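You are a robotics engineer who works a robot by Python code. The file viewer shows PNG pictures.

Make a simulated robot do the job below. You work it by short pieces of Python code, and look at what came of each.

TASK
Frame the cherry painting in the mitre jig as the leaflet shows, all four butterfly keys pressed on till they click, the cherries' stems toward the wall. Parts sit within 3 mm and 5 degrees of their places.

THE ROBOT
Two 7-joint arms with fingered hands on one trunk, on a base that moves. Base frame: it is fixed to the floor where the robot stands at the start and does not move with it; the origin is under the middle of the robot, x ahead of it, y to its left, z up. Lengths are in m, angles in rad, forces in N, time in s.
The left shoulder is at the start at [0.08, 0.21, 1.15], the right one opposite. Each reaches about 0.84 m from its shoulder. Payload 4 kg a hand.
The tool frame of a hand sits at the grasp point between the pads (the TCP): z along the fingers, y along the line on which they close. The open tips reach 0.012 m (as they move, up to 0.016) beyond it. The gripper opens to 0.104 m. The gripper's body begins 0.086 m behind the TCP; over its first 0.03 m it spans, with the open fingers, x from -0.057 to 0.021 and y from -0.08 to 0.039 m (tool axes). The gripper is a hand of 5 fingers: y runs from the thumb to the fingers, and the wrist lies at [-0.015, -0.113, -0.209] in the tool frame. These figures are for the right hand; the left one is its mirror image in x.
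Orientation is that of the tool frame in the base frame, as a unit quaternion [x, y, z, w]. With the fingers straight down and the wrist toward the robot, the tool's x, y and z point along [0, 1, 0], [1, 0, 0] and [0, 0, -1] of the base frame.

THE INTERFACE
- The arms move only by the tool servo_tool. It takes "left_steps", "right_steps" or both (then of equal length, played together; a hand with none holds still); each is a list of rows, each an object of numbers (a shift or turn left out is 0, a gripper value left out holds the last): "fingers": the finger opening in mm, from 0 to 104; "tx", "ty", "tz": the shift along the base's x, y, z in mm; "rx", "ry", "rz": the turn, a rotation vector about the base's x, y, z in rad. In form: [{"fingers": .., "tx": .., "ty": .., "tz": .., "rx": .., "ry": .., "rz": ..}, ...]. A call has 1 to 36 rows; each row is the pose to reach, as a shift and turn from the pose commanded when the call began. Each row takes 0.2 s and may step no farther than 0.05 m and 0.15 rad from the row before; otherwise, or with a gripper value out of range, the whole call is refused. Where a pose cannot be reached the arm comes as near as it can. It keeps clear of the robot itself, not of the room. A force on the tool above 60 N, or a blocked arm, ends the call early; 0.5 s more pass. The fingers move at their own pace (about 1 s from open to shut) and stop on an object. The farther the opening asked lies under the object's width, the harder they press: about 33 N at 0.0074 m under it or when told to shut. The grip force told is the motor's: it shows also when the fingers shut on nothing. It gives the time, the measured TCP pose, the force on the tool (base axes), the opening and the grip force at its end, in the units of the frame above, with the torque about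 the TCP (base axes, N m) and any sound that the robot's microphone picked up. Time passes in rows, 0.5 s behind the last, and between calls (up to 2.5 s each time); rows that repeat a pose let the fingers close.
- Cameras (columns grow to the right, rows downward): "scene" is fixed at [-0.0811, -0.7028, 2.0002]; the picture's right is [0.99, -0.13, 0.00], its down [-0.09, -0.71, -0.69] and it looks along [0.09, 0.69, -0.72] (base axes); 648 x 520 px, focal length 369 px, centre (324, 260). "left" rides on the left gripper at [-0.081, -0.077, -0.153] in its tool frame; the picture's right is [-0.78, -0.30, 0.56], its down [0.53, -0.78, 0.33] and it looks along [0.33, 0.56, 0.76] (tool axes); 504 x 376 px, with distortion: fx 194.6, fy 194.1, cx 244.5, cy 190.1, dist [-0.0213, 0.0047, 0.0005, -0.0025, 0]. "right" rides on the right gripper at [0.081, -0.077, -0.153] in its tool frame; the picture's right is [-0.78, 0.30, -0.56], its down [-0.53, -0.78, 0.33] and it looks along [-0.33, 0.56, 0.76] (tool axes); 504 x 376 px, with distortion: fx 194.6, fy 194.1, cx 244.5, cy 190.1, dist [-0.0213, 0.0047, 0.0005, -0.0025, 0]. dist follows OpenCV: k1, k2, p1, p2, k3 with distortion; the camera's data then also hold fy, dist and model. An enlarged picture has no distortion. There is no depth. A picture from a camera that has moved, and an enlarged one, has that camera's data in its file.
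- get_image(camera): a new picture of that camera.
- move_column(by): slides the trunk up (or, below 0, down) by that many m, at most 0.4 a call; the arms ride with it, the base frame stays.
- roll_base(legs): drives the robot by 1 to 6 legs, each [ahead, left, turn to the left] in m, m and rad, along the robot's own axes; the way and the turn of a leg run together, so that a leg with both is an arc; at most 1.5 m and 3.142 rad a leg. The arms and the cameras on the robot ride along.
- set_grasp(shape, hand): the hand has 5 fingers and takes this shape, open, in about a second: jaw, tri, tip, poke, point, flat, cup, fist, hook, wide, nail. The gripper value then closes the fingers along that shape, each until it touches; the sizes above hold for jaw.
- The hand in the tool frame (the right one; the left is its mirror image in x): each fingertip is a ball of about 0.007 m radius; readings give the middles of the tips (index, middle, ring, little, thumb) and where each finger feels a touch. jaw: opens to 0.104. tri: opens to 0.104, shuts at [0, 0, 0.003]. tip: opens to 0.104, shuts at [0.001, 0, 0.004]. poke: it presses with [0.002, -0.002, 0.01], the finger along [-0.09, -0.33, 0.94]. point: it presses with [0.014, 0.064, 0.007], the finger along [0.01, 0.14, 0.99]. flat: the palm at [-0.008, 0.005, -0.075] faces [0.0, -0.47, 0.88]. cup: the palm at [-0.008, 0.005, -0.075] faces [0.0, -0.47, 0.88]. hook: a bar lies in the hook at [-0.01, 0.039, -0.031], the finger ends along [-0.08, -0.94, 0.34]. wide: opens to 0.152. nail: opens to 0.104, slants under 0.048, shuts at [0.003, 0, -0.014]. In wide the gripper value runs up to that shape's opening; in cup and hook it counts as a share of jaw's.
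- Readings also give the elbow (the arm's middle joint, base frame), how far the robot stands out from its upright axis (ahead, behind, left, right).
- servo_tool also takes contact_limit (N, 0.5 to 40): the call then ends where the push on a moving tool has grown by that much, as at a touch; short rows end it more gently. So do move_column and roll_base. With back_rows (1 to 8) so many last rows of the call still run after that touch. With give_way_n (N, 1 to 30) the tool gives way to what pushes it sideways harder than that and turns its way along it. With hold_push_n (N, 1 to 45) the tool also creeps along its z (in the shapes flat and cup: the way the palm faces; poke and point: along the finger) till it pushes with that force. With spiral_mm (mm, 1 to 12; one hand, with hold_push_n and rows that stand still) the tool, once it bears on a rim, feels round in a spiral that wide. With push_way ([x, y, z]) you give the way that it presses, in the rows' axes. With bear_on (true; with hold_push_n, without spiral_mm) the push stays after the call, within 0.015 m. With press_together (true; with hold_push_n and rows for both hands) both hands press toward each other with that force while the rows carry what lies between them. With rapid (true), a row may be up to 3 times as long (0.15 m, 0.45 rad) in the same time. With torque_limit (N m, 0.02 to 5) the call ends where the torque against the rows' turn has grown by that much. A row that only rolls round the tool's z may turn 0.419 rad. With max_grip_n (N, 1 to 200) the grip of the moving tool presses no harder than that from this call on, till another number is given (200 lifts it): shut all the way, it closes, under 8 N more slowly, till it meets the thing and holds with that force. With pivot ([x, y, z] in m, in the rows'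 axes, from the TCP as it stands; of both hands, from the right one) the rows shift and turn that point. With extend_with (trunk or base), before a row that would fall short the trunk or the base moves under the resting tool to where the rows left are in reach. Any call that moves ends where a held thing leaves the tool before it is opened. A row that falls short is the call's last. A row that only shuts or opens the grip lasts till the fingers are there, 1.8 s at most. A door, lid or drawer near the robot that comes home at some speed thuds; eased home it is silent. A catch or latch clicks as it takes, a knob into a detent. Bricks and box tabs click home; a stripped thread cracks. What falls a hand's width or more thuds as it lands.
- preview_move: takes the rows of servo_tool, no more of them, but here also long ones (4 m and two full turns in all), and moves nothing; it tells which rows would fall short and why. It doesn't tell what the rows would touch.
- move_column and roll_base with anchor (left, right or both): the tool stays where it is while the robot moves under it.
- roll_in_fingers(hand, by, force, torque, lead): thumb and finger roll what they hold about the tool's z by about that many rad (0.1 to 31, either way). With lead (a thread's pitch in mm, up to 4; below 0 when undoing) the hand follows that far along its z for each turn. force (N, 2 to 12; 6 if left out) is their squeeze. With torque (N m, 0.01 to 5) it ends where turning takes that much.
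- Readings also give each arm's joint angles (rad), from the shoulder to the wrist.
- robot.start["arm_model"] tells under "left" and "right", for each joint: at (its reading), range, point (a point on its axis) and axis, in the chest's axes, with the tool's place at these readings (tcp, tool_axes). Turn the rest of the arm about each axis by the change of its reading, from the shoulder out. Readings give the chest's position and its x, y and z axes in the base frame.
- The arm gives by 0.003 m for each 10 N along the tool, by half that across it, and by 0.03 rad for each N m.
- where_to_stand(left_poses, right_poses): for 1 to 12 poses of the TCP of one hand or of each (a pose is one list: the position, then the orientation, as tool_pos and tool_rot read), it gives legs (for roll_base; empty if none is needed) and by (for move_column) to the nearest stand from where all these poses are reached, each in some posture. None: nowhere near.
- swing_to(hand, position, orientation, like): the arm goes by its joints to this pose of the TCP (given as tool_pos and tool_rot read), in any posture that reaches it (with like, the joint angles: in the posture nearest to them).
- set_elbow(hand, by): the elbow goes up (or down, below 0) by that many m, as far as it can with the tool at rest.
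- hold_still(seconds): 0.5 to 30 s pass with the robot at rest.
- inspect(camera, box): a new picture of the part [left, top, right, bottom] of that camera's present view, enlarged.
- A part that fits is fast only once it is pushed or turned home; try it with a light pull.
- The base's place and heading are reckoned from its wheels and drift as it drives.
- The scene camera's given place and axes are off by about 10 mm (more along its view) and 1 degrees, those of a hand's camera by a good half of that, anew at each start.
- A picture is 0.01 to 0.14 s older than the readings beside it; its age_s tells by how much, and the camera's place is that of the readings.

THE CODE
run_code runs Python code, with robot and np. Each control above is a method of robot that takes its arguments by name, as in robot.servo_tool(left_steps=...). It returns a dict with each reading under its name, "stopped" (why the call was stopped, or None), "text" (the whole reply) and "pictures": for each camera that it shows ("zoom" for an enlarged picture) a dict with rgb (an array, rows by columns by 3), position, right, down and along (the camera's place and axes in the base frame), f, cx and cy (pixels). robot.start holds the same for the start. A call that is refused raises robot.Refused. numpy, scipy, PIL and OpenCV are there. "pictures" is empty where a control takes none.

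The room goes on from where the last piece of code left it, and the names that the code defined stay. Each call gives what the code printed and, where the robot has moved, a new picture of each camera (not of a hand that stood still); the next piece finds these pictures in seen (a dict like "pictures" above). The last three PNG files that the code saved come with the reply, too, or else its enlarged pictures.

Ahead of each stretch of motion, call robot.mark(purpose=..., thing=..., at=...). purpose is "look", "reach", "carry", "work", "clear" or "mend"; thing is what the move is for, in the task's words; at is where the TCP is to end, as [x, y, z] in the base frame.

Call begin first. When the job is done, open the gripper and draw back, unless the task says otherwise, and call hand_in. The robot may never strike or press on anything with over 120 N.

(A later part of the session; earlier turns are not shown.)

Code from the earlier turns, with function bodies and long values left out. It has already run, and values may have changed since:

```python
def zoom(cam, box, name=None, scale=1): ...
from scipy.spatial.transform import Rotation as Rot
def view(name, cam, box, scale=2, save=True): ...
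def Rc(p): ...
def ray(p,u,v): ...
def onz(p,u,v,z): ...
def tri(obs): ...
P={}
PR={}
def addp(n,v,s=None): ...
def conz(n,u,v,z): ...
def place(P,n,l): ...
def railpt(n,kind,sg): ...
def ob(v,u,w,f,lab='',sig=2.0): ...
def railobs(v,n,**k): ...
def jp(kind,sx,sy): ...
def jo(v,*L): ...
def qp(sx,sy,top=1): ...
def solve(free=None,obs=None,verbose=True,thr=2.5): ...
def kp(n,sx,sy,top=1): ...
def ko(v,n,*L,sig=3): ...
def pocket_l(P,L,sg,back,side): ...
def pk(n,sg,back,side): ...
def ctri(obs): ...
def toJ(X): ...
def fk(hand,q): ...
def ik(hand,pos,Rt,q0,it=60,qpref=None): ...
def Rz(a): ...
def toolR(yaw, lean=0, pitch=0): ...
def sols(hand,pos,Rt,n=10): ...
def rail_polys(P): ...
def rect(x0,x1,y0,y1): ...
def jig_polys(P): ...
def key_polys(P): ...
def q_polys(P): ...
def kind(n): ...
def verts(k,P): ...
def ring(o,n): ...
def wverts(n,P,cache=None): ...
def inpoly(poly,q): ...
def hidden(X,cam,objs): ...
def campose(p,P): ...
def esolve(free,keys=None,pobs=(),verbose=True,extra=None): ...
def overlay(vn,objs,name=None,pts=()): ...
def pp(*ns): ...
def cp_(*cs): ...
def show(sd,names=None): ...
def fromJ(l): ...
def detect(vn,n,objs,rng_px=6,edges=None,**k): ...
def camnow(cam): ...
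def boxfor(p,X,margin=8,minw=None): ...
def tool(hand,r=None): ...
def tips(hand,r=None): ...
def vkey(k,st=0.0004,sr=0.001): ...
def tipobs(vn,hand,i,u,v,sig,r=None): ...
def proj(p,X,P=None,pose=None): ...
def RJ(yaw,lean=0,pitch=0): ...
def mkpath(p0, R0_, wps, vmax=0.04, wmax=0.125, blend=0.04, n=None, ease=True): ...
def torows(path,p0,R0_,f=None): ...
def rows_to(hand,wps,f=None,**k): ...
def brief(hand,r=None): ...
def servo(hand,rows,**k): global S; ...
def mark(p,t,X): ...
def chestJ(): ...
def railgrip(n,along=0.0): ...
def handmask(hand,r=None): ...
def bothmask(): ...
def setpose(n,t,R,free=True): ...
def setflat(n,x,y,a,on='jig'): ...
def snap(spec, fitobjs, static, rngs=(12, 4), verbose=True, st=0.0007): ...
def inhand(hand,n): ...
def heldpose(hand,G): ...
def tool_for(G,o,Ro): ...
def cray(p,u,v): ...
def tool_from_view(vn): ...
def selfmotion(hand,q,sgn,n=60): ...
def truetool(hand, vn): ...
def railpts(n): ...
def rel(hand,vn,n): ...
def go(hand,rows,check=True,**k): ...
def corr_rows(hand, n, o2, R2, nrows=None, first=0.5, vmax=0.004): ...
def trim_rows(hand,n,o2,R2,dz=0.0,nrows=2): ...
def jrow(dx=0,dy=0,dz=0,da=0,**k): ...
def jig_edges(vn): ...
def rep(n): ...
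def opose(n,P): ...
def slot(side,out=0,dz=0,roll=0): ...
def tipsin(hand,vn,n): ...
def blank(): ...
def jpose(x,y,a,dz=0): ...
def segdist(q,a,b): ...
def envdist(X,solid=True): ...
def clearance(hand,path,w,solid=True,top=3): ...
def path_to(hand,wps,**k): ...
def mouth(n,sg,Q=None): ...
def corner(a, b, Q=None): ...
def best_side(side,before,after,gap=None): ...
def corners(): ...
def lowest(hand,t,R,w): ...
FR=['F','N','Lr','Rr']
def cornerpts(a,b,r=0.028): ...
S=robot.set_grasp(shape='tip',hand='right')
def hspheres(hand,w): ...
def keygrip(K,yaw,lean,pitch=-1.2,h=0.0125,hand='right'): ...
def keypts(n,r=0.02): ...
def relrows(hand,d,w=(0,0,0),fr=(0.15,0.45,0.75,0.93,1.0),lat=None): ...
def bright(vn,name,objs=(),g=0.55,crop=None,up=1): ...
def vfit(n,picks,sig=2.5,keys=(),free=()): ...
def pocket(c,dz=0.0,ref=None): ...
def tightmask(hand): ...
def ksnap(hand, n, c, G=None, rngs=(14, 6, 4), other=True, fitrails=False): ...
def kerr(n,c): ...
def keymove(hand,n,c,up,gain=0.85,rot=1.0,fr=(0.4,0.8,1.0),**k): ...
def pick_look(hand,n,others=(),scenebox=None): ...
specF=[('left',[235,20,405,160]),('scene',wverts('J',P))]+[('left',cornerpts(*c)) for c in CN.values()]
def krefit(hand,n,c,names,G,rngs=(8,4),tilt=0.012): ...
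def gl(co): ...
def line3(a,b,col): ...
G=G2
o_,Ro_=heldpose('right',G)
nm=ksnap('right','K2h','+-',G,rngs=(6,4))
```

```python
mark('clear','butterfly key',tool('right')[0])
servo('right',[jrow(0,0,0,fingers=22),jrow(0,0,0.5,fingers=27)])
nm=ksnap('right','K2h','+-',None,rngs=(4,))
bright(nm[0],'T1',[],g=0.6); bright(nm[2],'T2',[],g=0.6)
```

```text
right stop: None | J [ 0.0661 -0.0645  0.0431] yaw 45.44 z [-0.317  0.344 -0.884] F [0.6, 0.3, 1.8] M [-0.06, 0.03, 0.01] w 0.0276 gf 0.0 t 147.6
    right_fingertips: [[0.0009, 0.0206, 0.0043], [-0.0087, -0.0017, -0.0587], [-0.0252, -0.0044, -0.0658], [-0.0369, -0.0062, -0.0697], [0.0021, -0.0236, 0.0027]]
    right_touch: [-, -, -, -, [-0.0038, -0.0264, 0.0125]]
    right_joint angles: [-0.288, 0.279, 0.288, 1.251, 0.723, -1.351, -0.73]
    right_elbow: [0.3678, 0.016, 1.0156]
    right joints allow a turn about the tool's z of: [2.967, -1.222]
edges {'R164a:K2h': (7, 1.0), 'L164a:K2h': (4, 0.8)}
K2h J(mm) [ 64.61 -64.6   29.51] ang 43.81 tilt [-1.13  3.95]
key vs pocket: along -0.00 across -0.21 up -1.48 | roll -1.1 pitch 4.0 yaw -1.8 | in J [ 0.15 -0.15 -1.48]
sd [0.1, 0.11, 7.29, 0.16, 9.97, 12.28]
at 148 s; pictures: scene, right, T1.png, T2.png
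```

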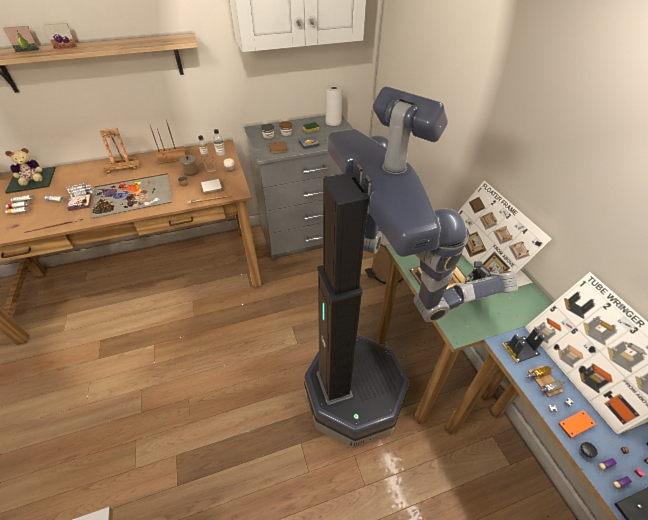

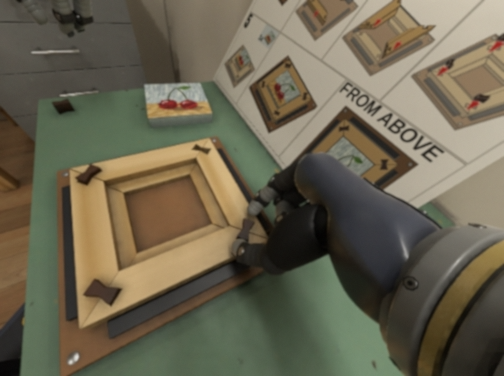

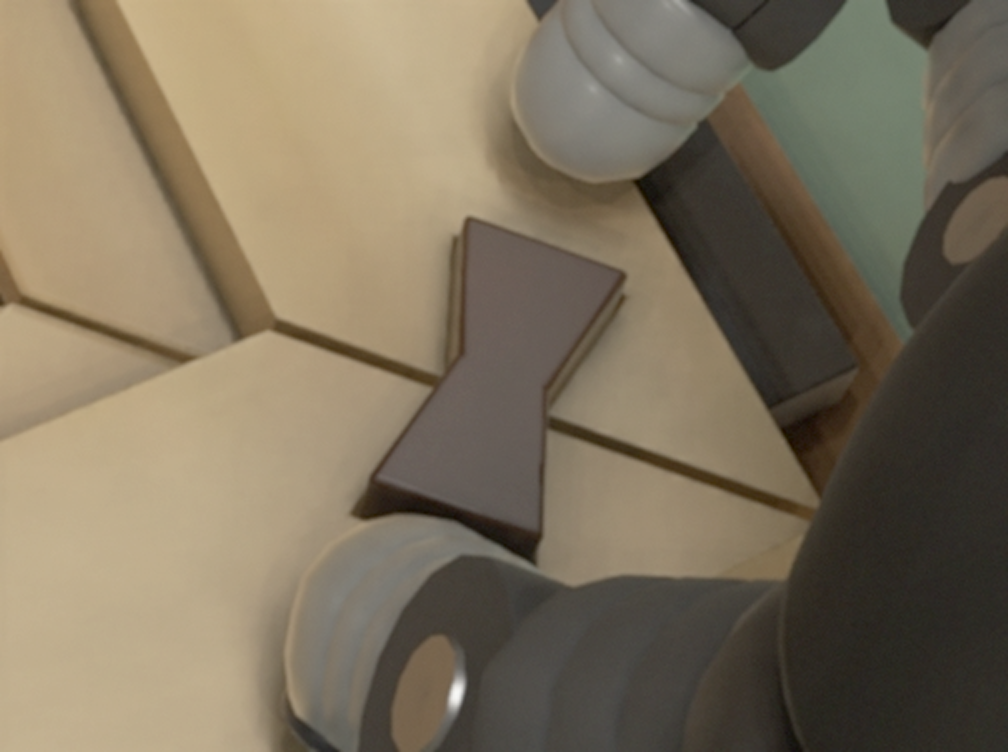

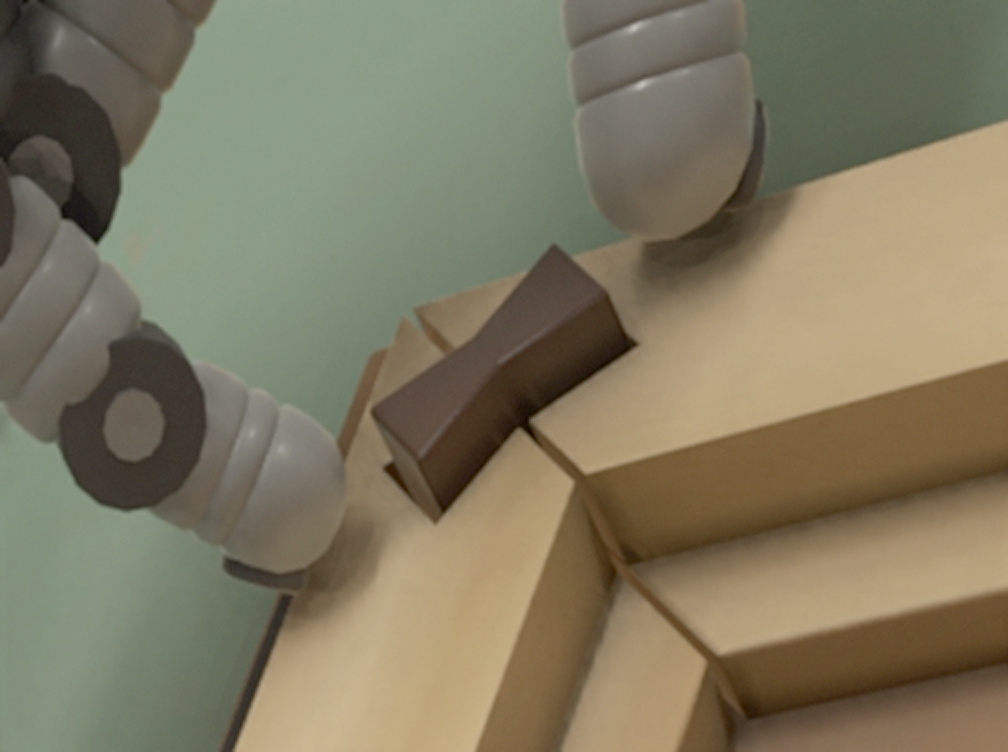

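```python
PR['K2h_rx']=(0,0.03); PR['K2h_ry']=(0,0.03)
vfit('K2h',{nm[0]:{3:(468,217),2:(626,272),1:(546,388),0:(541,538),5:(373,480),4:(462,353)},nm[2]:{3:(419,459),4:(496,365),5:(606,291),0:(555,244),2:(372,412)}})
kerr('K2h','+-'); PLACED=['K1p','K3h','K2h']
print([k_ for k_ in P if k_.startswith('K4')]); rep('K4')
print(specF)
snap(specF+[('right',[50,120,260,350])],FR,static=['J']+PLACED,rngs=(8,4)) if False else None
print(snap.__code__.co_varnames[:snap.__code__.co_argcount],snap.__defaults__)
```

```text
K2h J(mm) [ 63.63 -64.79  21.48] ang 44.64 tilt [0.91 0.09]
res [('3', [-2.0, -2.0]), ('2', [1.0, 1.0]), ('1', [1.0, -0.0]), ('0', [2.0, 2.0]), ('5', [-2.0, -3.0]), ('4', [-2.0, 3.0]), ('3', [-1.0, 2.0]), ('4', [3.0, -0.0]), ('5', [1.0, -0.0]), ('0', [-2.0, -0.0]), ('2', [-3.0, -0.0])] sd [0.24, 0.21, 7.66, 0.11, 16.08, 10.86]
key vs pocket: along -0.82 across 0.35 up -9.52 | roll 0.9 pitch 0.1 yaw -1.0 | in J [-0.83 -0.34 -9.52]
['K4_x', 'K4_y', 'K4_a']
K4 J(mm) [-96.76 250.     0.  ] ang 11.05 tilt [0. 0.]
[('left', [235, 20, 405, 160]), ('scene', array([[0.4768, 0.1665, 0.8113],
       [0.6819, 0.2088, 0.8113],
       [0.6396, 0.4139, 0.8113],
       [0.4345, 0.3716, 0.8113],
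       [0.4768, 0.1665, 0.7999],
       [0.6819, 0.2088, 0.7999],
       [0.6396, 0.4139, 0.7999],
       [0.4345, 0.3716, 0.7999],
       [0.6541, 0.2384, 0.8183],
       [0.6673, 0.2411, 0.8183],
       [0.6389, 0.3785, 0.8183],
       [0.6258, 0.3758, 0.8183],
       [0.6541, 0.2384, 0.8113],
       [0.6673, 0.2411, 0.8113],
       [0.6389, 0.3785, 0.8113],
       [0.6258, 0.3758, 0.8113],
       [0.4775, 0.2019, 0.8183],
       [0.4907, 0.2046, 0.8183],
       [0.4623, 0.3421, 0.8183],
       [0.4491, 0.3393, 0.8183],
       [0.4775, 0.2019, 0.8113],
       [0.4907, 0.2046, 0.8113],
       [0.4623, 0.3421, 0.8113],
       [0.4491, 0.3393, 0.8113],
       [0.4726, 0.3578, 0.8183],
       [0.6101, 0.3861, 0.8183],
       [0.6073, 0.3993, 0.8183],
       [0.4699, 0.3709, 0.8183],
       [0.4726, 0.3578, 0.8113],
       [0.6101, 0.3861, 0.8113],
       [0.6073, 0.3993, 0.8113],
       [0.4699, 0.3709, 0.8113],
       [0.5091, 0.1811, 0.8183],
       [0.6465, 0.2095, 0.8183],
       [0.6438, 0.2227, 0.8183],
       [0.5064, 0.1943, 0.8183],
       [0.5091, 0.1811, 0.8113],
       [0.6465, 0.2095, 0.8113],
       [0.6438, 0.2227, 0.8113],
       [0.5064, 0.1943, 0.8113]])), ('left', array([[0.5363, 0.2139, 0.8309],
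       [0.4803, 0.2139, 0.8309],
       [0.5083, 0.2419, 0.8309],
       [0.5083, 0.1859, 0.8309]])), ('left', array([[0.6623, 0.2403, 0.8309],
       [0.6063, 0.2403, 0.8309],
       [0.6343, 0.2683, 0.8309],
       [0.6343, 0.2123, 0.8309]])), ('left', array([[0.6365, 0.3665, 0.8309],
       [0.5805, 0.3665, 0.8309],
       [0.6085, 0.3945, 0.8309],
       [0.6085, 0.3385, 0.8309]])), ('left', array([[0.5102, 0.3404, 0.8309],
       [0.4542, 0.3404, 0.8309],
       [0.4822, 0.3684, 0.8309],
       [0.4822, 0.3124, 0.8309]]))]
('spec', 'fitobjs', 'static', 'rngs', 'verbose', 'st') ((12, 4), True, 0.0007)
at 148 s; pictures: none, as the robot has not moved
```

```python
spec=[specF[0]]+specF[2:]+[('right',[50,120,260,350])]+[('right',specF[i][1]) for i in (2,4,5)]
snap(spec,FR,['J']+PLACED,(10,4))
corners()
tl,Rl=tool('left')
for ln in (0,-8,-15):
    tg,Rg=keygrip('K4',11,ln,-0.5,0.013,'left'); G_=(Rg.T@(opose('K4',P)[0]-tg),Rg.T@opose('K4',P)[1])
    X_,Rp_=pocket('++',0.004,ref=P['J_a']-np.radians(45)); tp,Rt=tool_for(G_,X_,Rp_)
    path=path_to('left',[(tg+[0,0,0.016],Rg),(tg,Rg),(tg+[0,0,0.06],Rg),(tp+[0,0,0.02],Rt),(tp,Rt)],blend=0.005,vmax=0.045)
    print(ln,(Rz(-P['J_a'])@Rg)[:,2].round(2),len(path),robot.preview_move(left_steps=torows(path,tl,Rl))['text'].split('\n')[0][:300],clearance('left',path,29,top=1))
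```

```text
edges {'L165a:F': (10, 0.3), 'L165a:N': (10, 0.3), 'L165a:Lr': (12, 0.4), 'L165a:Rr': (7, 0.4), 'L165a:J': (11, 0.8), 'L165a:K1p': (6, 0.2), 'L165a:K3h': (6, 0.3), 'L165a:K2h': (4, 0.4), 'L165b:N': (9, 0.8), 'L165b:Rr': (7, 0.5), 'L165b:J': (3, 0.8), 'L165b:K1p': (9, 0.5), 'L165c:F': (7, 0.4), 'L165c:Rr': (6, 0.6), 'L165c:J': (1, 4.3), 'L165c:K2h': (6, 0.8), 'L165d:F': (10, 0.5), 'L165d:Lr': (10, 0.5), 'L165d:J': (4, 1.7), 'L165e:N': (8, 0.2), 'L165e:Lr': (9, 0.6), 'L165e:J': (4, 1.4), 'L165e:K3h': (6, 0.6), 'R165f:F': (10, 0.5), 'R165f:N': (12, 0.5), 'R165f:Lr': (13, 0.8), 'R165f:Rr': (11, 0.7), 'R165f:J': (9, 0.7), 'R165f:K1p': (7, 0.8), 'R165f:K3h': (5, 0.3), 'R165f:K2h': (5, 1.1), 'R165g:N': (8, 0.5), 'R165g:Rr': (7, 0.5), 'R165g:J': (5, 0.9), 'R165g:K1p': (7, 1.3), 'R165h:F': (9, 0.3), 'R165h:Lr': (9, 0.3), 'R165h:J': (5, 1.7), 'R165i:N': (8, 0.4), 'R165i:Lr': (7, 0.3), 'R165i:J': (5, 0.5), 'R165i:K3h': (8, 1.2)}
F J(mm) [82.91  0.19 12.2 ] ang 89.86 tilt [0. 0.] sd [0.07, 0.1, 1.07]
N J(mm) [-82.66  -0.2   12.2 ] ang -90.03 tilt [0. 0.] sd [0.04, 0.05, 0.52]
Lr J(mm) [ 0.18 82.7  12.2 ] ang 179.83 tilt [0. 0.] sd [0.06, 0.05, 0.84]
Rr J(mm) [  0.17 -82.55  12.2 ] ang -0.09 tilt [0. 0.] sd [0.07, 0.08, 1.21]
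vl165 [-0.17 -0.05 -0.12  0.22 -1.05 -1.29]
vr165 [ 0.43 -0.62  0.6   5.84  1.28 -2.81]
shear,gap {('N', 'Rr'): (-0.46, 0.56), ('Rr', 'F'): (-0.24, 0.76), ('F', 'Lr'): (-0.47, 0.61), ('Lr', 'N'): (-0.25, 1.06)}
0 [ 0.01  0.   -1.  ] 20 every row is in reach [(81.9, 'leaf1', 'mDIP', 19)]
-8 [ 0.04 -0.13 -0.99] 20 every row is in reach [(79.9, 'leaf1', 'lPIP', 19)]
-15 [ 0.06 -0.25 -0.97] 20 every row is in reach [(73.1, 'leaf1', 'lPIP', 19)]
at 148 s; pictures: scene, 646_zoom.png, 647_zoom.png, 648_zoom.png
```

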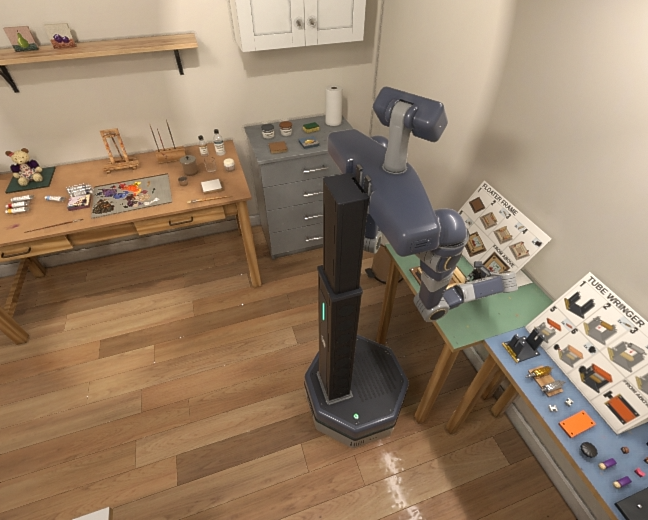

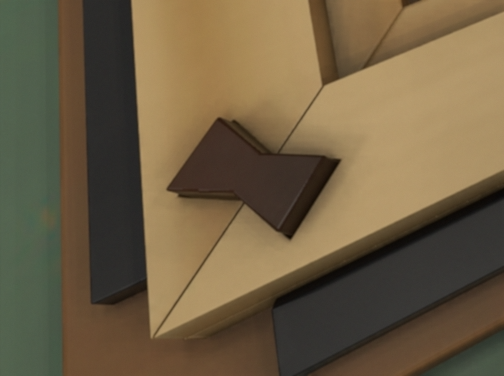

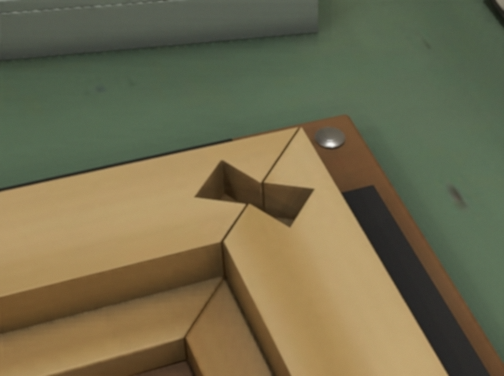

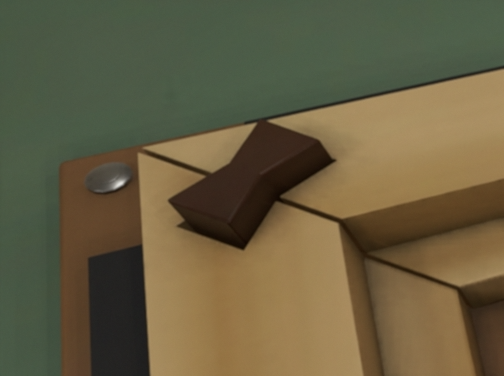

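```python
tg,Rg=keygrip('K4',11,-8,-0.5,0.013,'left')
G_=(Rg.T@(opose('K4',P)[0]-tg),Rg.T@opose('K4',P)[1]); X_,Rp_=pocket('++',0.0,ref=P['J_a']-np.radians(45)); tp,Rt=tool_for(G_,X_,Rp_)
tr,Rr_=tool('right'); th,Rh=fromJ((0.05,-0.095,0.085)),RJ(40,14,-4)
def handgap(tl,Rl,wl,tr,Rr,wr):
    nl,cl,rl=hspheres('left',wl); nr,cr,rr=hspheres('right',wr)
    D=np.linalg.norm((cl@Rl.T+tl)[:,None]-(cr@Rr.T+tr)[None],axis=2)-rl[:,None]-rr[None]; i,j=np.unravel_index(D.argmin(),D.shape); return round(float(D.min())*1000,1),nl[i],nr[j]
print(handgap(tp,Rt,20,th,Rh,29),handgap(tp+[0,0,0.03],Rt,20,th,Rh,29))
mark('reach','butterfly key',tg)
r_=robot.set_grasp(shape='tip',hand='left'); S.update(r_); print(r_['stopped'],r_['left_fingertips'])
tl,Rl=tool('left')
pl=path_to('left',[(tg+[0.005,0,0.045],Rg),(tg+[0,0,0.018],Rg)],blend=0.02,vmax=0.03)
pr=path_to('right',[(tr+[0,0,0.025],Rr_),(th,Rh)],blend=0.015,vmax=0.02)
rl=torows(pl,tl,Rl); rr=torows(pr,tr,Rr_); print(len(rl),len(rr))
while len(rr)<len(rl): rr.append(dict(rr[-1]))
while len(rl)<len(rr): rl.append(dict(rl[-1]))
for i,r_ in enumerate(rl): r_['fingers']=max(29,104-15*(i+1))
print(robot.preview_move(left_steps=rl,right_steps=rr)['text'].split('\n')[0]); print([r_['fingers'] for r_ in rl])
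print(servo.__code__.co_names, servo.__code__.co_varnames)
```

```text
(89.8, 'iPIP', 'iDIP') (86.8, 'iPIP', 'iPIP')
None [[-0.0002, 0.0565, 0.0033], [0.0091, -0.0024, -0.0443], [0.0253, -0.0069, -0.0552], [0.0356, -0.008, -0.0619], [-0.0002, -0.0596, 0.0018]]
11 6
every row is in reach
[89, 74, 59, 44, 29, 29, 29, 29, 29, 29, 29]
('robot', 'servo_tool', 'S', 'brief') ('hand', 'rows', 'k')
at 149 s; pictures: scene, left
```

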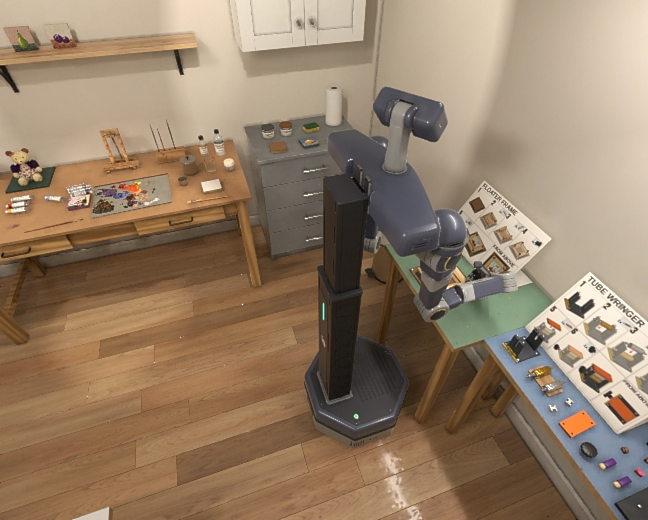

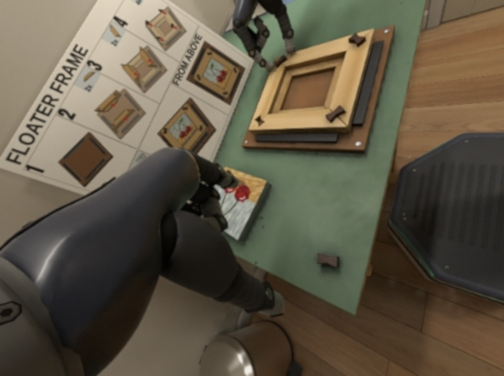

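```python
ok4=opose('K4',P)[0]; k4pts=ok4+np.array([[0.025,0,0.008],[-0.025,0,0.008],[0,0.025,0.008],[0,-0.025,0.008]])
setflat('K4b',P['K4_x'],P['K4_y'],P['K4_a'],'table')
snap([specF[0],('left',k4pts),('right',[50,120,260,350]),('right',k4pts)],['K4b'],['J']+FR+PLACED,(14,6,4),False)
rep('K4b')
a4=np.degrees(P['K4b_a']-P['J_a'])
tg,Rg=keygrip('K4b',a4,-8,-0.5,0.013,'left')
pl=path_to('left',[(tg+[0.005,0,0.045],Rg),(tg+[0,0,0.018],Rg)],blend=0.02,vmax=0.03)
rl=torows(pl,tl,Rl); rr=torows(pr,tr,Rr_)
while len(rr)<len(rl): rr.append(dict(rr[-1]))
for i,r_ in enumerate(rl): r_['fingers']=max(29,104-15*(i+1))
assert np.linalg.norm(opose('K4b',P)[0]-ok4)<0.006
S=robot.servo_tool(left_steps=rl,right_steps=rr); print(S['stopped']); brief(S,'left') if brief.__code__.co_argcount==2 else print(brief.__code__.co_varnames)
nm,ti=pick_look('left','K4b')
```

```text
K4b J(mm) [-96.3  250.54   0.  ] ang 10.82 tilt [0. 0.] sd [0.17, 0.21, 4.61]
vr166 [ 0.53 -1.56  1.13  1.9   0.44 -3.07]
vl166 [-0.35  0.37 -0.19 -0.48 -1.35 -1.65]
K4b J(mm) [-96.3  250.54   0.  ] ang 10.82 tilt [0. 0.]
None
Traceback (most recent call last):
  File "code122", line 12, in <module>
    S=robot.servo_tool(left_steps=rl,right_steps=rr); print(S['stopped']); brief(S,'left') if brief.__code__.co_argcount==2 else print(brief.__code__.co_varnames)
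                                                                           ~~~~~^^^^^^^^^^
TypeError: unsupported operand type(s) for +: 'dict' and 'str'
at 151 s; pictures: scene, right, left, 658_zoom.png, 660_zoom.png, 661_zoom.png
```

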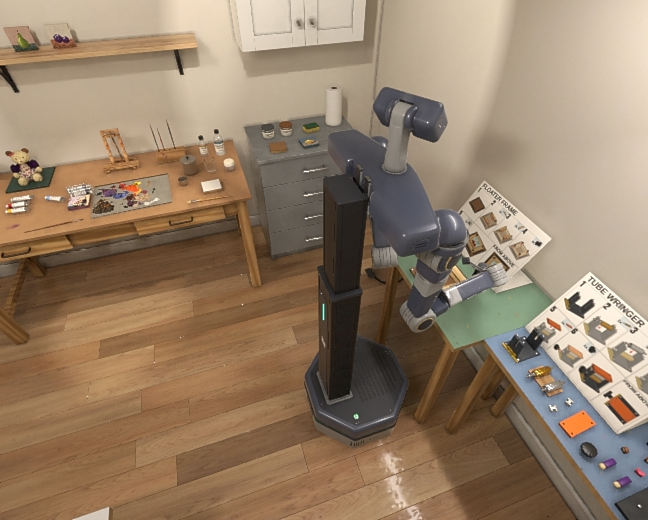

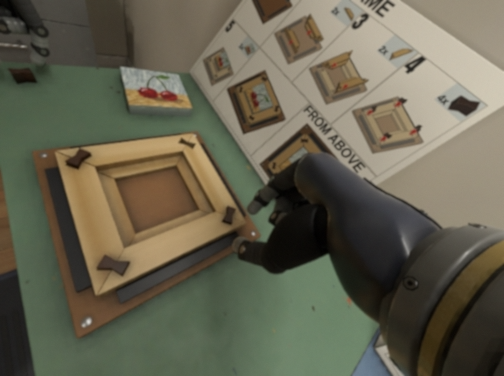

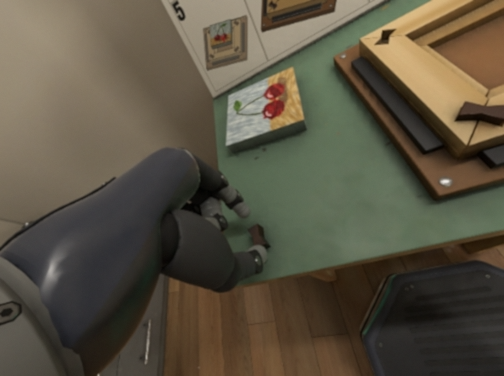

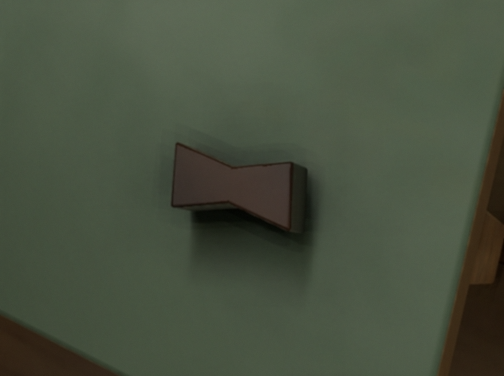

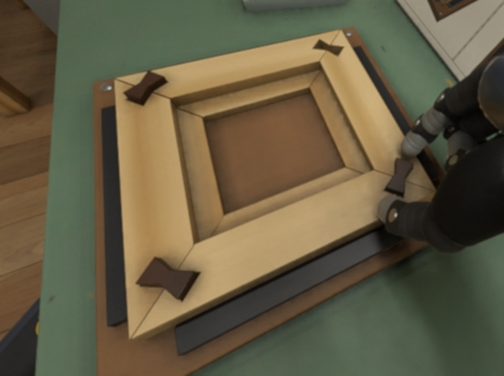

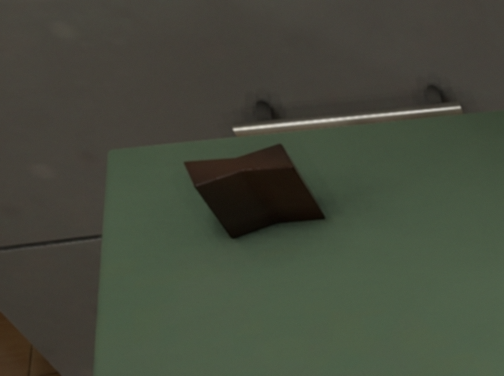

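```python
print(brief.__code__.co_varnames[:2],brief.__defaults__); brief('left',S); brief('right',S)
nm,ti=pick_look('left','K4b')
```

```text
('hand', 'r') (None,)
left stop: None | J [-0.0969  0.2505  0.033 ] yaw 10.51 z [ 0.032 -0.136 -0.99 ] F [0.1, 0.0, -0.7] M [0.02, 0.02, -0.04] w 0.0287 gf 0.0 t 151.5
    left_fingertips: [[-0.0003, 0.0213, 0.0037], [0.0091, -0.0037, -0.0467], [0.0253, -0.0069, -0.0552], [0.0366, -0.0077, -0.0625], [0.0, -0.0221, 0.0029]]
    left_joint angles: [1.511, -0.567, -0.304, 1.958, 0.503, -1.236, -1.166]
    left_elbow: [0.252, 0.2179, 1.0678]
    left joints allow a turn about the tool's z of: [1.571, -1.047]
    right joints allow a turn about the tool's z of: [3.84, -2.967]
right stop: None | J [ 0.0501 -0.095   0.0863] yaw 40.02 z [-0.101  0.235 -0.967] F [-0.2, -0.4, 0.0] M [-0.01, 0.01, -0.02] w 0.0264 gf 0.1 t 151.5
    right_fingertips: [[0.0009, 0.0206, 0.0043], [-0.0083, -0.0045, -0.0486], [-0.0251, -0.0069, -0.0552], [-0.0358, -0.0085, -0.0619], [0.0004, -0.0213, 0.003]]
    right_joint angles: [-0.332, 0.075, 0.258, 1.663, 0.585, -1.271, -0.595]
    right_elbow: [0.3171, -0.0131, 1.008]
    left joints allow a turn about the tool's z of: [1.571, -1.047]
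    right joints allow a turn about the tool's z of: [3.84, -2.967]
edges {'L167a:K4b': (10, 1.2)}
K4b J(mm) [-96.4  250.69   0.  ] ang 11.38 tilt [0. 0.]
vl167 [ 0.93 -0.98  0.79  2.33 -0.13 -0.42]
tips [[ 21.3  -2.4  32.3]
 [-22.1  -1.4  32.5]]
at 151 s; pictures: T1.png
```

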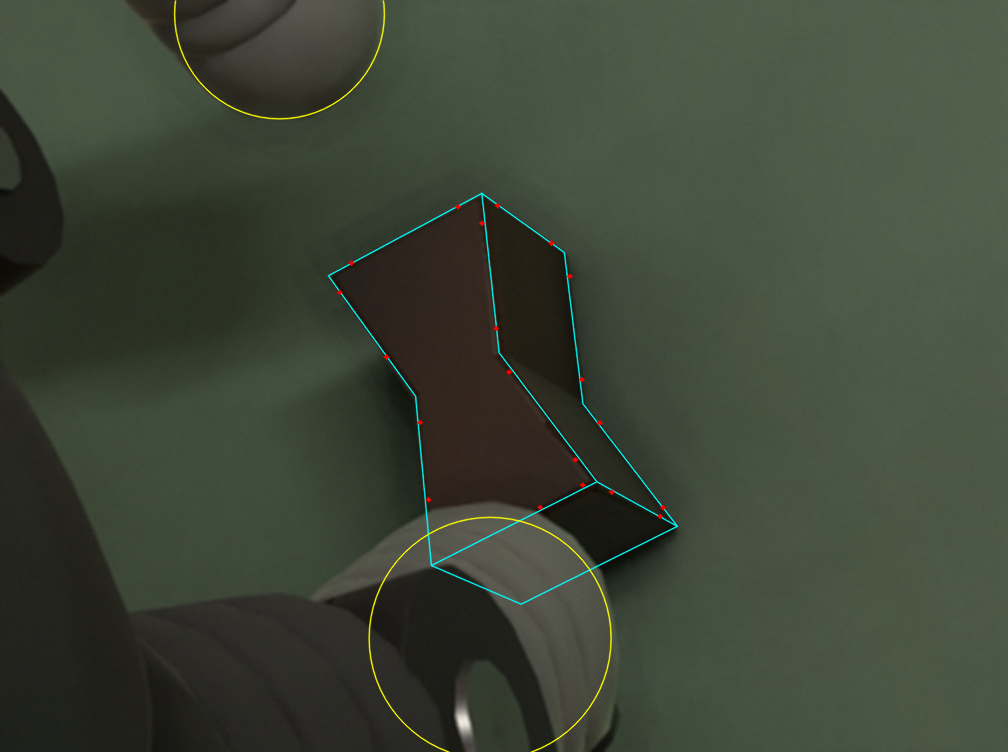

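```python
o_,Ro_=opose('K4b',P); d=Ro_@(np.array([0,-0.0004,0.0131])-ti.mean(0))
mark('reach','butterfly key',tool('left')[0]+d)
servo('left',relrows('left',d,(0,0,np.radians(0.5)),fr=(0.3,0.7,1.0)))
nm,ti=pick_look('left','K4b')
full=camnow('right'); view('A','right',boxfor(full,[opose('K4b',P)[0]+[0,0,0.012]],minw=50),save=False); bright('A','T2',['K4b'],g=0.6)
```

```text
left stop: None | J [-0.0969  0.2529  0.0172] yaw 11.19 z [ 0.037 -0.137 -0.99 ] F [0.6, 0.7, -0.2] M [0.02, 0.02, 0.0] w 0.0289 gf 0.1 t 152.5
    left_fingertips: [[-0.0003, 0.0213, 0.0037], [0.0091, -0.0037, -0.0467], [0.0253, -0.0069, -0.0552], [0.0366, -0.0077, -0.0625], [0.0, -0.0221, 0.0029]]
    left_joint angles: [1.51, -0.553, -0.295, 1.895, 0.52, -1.189, -1.189]
    left_elbow: [0.2489, 0.2181, 1.0649]
    left joints allow a turn about the tool's z of: [1.745, -1.047]
edges {'L168a:K4b': (11, 0.9)}
K4b J(mm) [-96.26 250.8    0.  ] ang 11.35 tilt [0. 0.]
vl168 [-0.81 -0.97  0.33  1.72  0.55  0.07]
tips [[ 22.5  -0.1  13.7]
 [-20.9   0.5  14.1]]
at 152 s; pictures: scene, left, T1.png, T2.png
```

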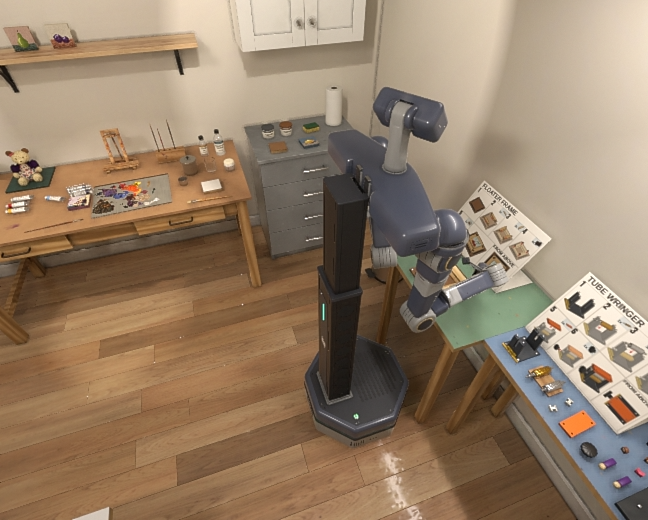

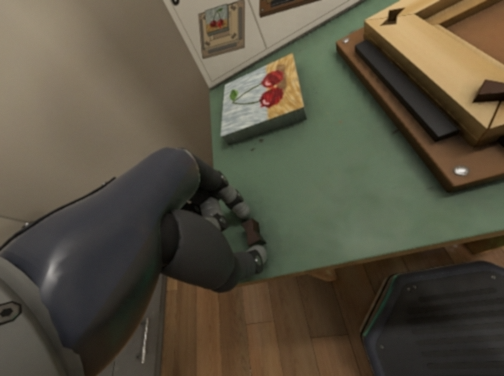

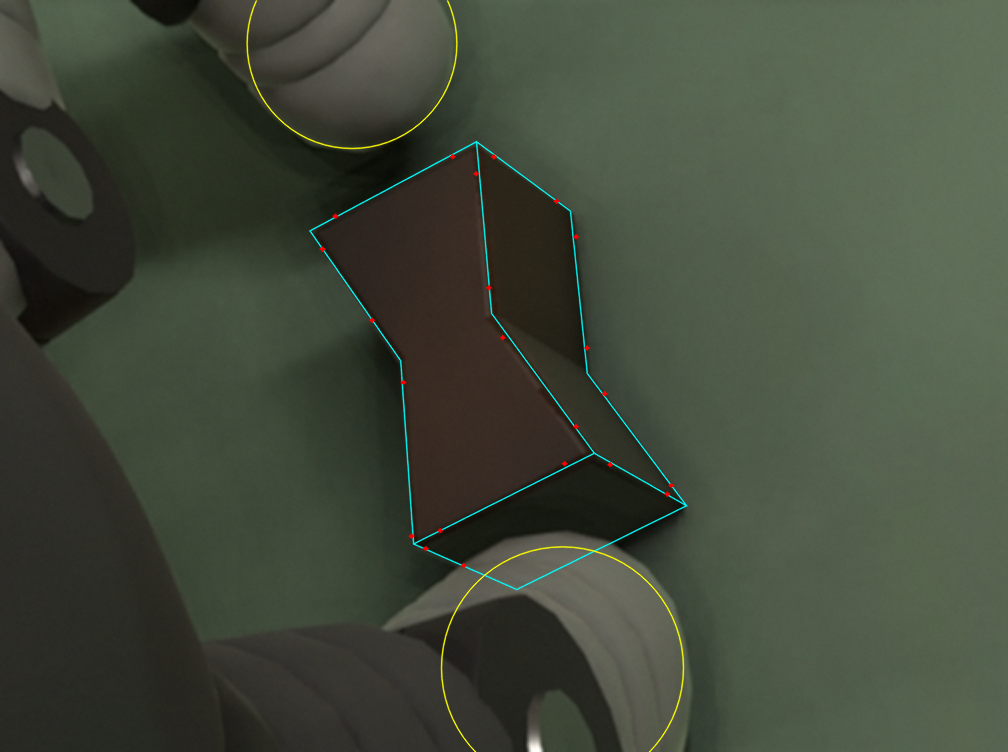

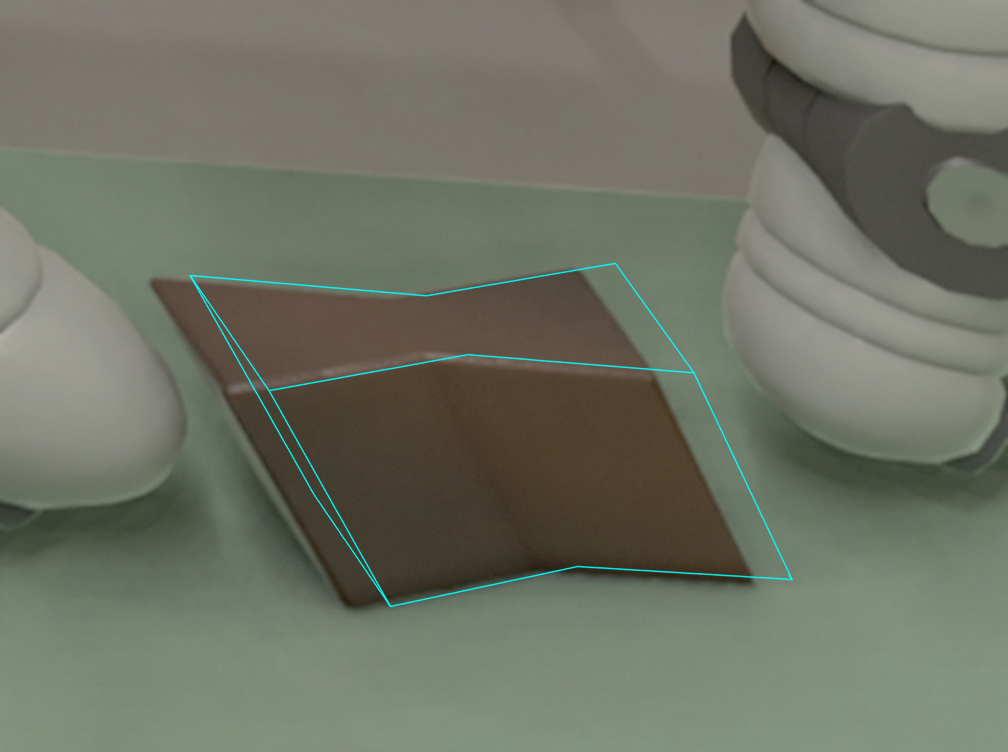

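```python
d=Ro_@np.array([-0.5,-0.2,-1.0]); r1=dict(tx=float(d[0]),ty=float(d[1]),tz=float(d[2]))
servo('left',[dict(r1,fingers=0)],max_grip_n=6)
nm,ti=pick_look('left','K4b')
G=rel('left',nm[0],'K4b'); print(G[0]*1000)
full=camnow('right'); view('A','right',boxfor(full,[opose('K4b',P)[0]+[0,0,0.012]],minw=50),save=False); bright('A','T2',[],g=0.6)
```

```text
left stop: None | J [-0.0965  0.2533  0.0144] yaw 11.19 z [ 0.036 -0.136 -0.99 ] F [-1.3, 0.0, 0.3] M [0.01, 0.0, 0.01] w 0.0185 gf 6.3 t 153.3
    left_fingertips: [[0.0, 0.015, 0.0037], [0.0091, -0.0043, -0.0483], [0.0258, -0.0064, -0.0554], [0.0364, -0.0077, -0.0617], [0.0002, -0.0169, 0.0034]]
    left_touch: [[0.0006, 0.0109, 0.0038], -, -, -, [0.0004, -0.0111, 0.0027]]
    left_joint angles: [1.508, -0.552, -0.293, 1.888, 0.522, -1.185, -1.192]
    left_elbow: [0.2489, 0.2181, 1.0649]
    left joints allow a turn about the tool's z of: [1.745, -1.047]
edges {'L169a:K4b': (11, 1.3)}
K4b J(mm) [-96.12 250.92   0.  ] ang 11.27 tilt [0. 0.]
vl169 [-0.86 -1.24 -0.81  0.5   0.47  0.06]
tips [[ 15.5   1.5   9.7]
 [-16.4   1.8   9.6]]
[-0.1705 -0.5831 13.3324]
at 153 s; pictures: scene, left, T1.png, T2.png
```

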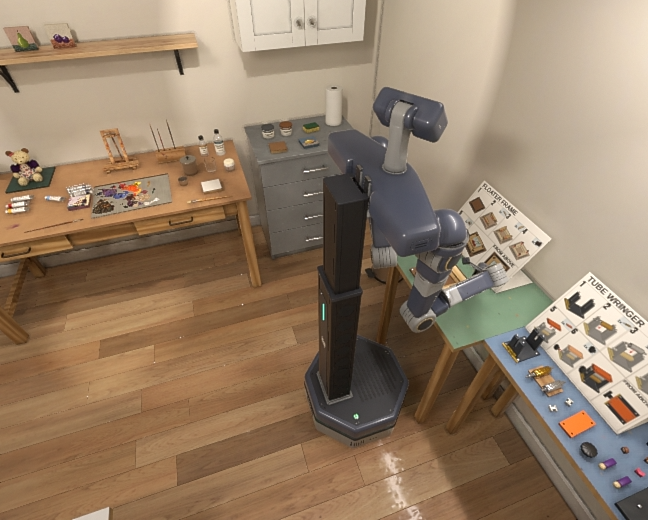

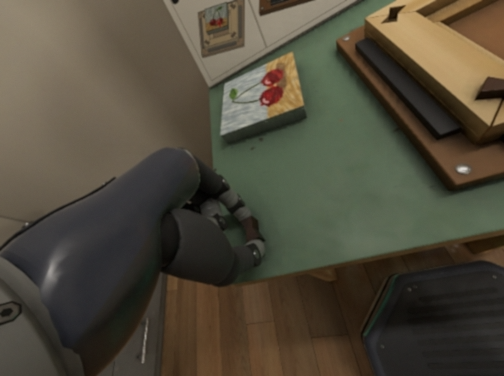

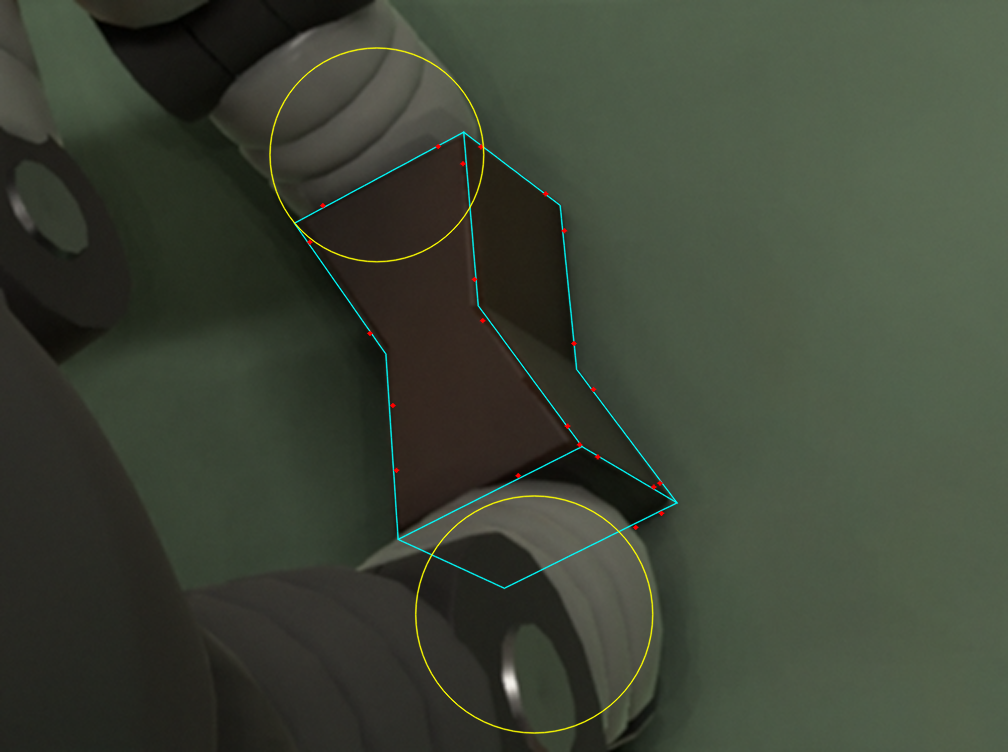

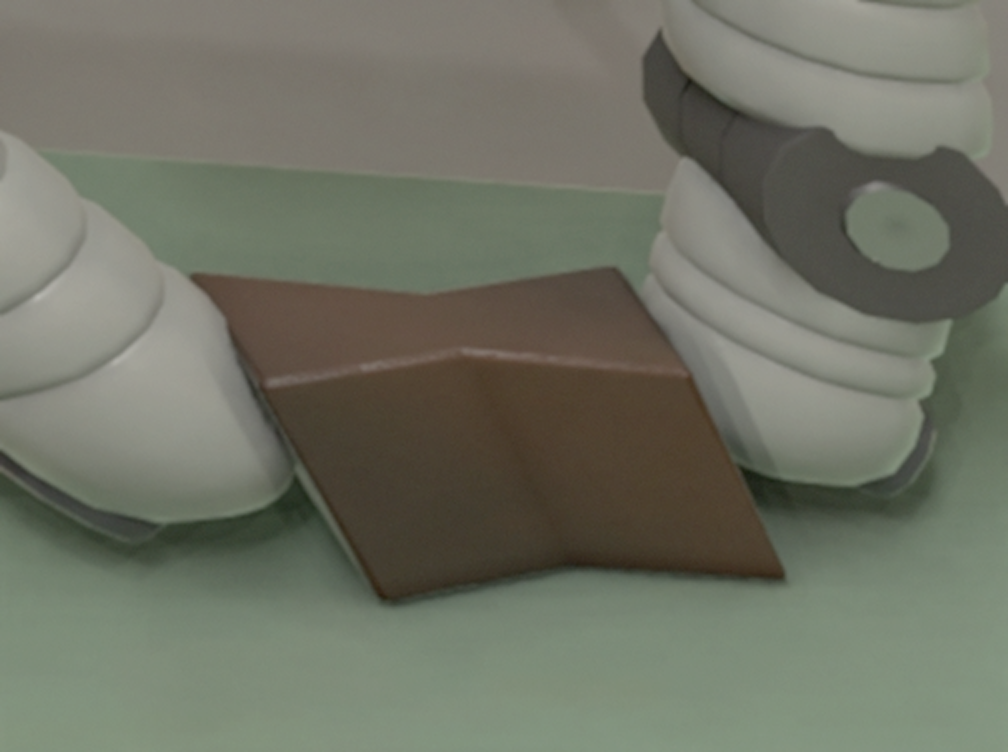

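```python
X_,Rp_=pocket('++',0.005,ref=P['J_a']-np.radians(45)); tp,Rt=tool_for(G,X_,Rp_)
ta,Ra=tool('left')
Rm=Rot.from_rotvec(0.6*Rot.from_matrix(Rt@Ra.T).as_rotvec()).as_matrix()@Ra
wps=[(ta+[0,0,0.035],Ra),(fromJ((-0.01,0.15,0.072)),Rm),(tp+[0,0,0.02],Rt),(tp,Rt)]
path=path_to('left',wps,blend=0.022,vmax=0.028,wmax=0.11); print(len(path),clearance('left',path,18,top=2),min(handgap(t_,R_,18,*tool('right'),29) for t_,R_ in path))
mark('carry','butterfly key',tp)
go('left',torows(path,ta,Ra))
o_,Ro_=heldpose('left',G); setpose('K4h',o_,Ro_)
nm=ksnap('left','K4h','++',G)
G2=rel('left',nm[0],'K4h'); print(G[0]*1000,G2[0]*1000,(tipsin('left',nm[0],'K4h')*1000).round(1))
```

```text
14 [(77.9, 'leaf1', 'lPIP', 13), (254.8, 'wall', 'lMCP', 12)] (95.8, 'iPIP', 'iDIP')
left stop: None | J [0.0658 0.0652 0.0479] yaw -44.32 z [-0.092 -0.109 -0.99 ] F [-0.2, 1.0, 0.7] M [-0.01, 0.02, -0.01] w 0.0164 gf 5.7 t 156.7
    left_fingertips: [[0.0, 0.015, 0.0037], [0.0082, -0.0021, -0.0575], [0.0267, -0.0049, -0.0667], [0.0367, -0.0061, -0.0706], [0.0002, -0.0165, 0.0031]]
    left_touch: [[0.0002, 0.0125, 0.0042], -, -, -, [-0.0004, -0.0095, 0.0031]]
    left_joint angles: [1.047, 0.278, -1.248, 1.532, 0.75, -1.147, -0.621]
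    left_elbow: [0.2368, 0.4713, 1.017]
    left joints allow a turn about the tool's z of: [2.618, -3.142]
edges {'L170a:K4h': (11, 0.6), 'R170a:K4h': (10, 0.8)}
K4h J(mm) [65.5  62.44 33.75] ang -46.24 tilt [-0.66  1.92]
key vs pocket: along 1.99 across -0.94 up 2.75 | roll -0.6 pitch 1.9 yaw -1.8 | in J [ 0.76 -2.07  2.75]
sd [0.05, 0.05, 3.74, 0.07, 4.23, 5.68]
[-0.1705 -0.5831 13.3324] [ 0.6874  0.3937 14.8896] [[ 14.1   1.3  11.8]
 [ -6.   17.1  70.5]
 [-17.4   0.6  11. ]]
at 157 s; pictures: scene, left, T1.png, T2.png
```

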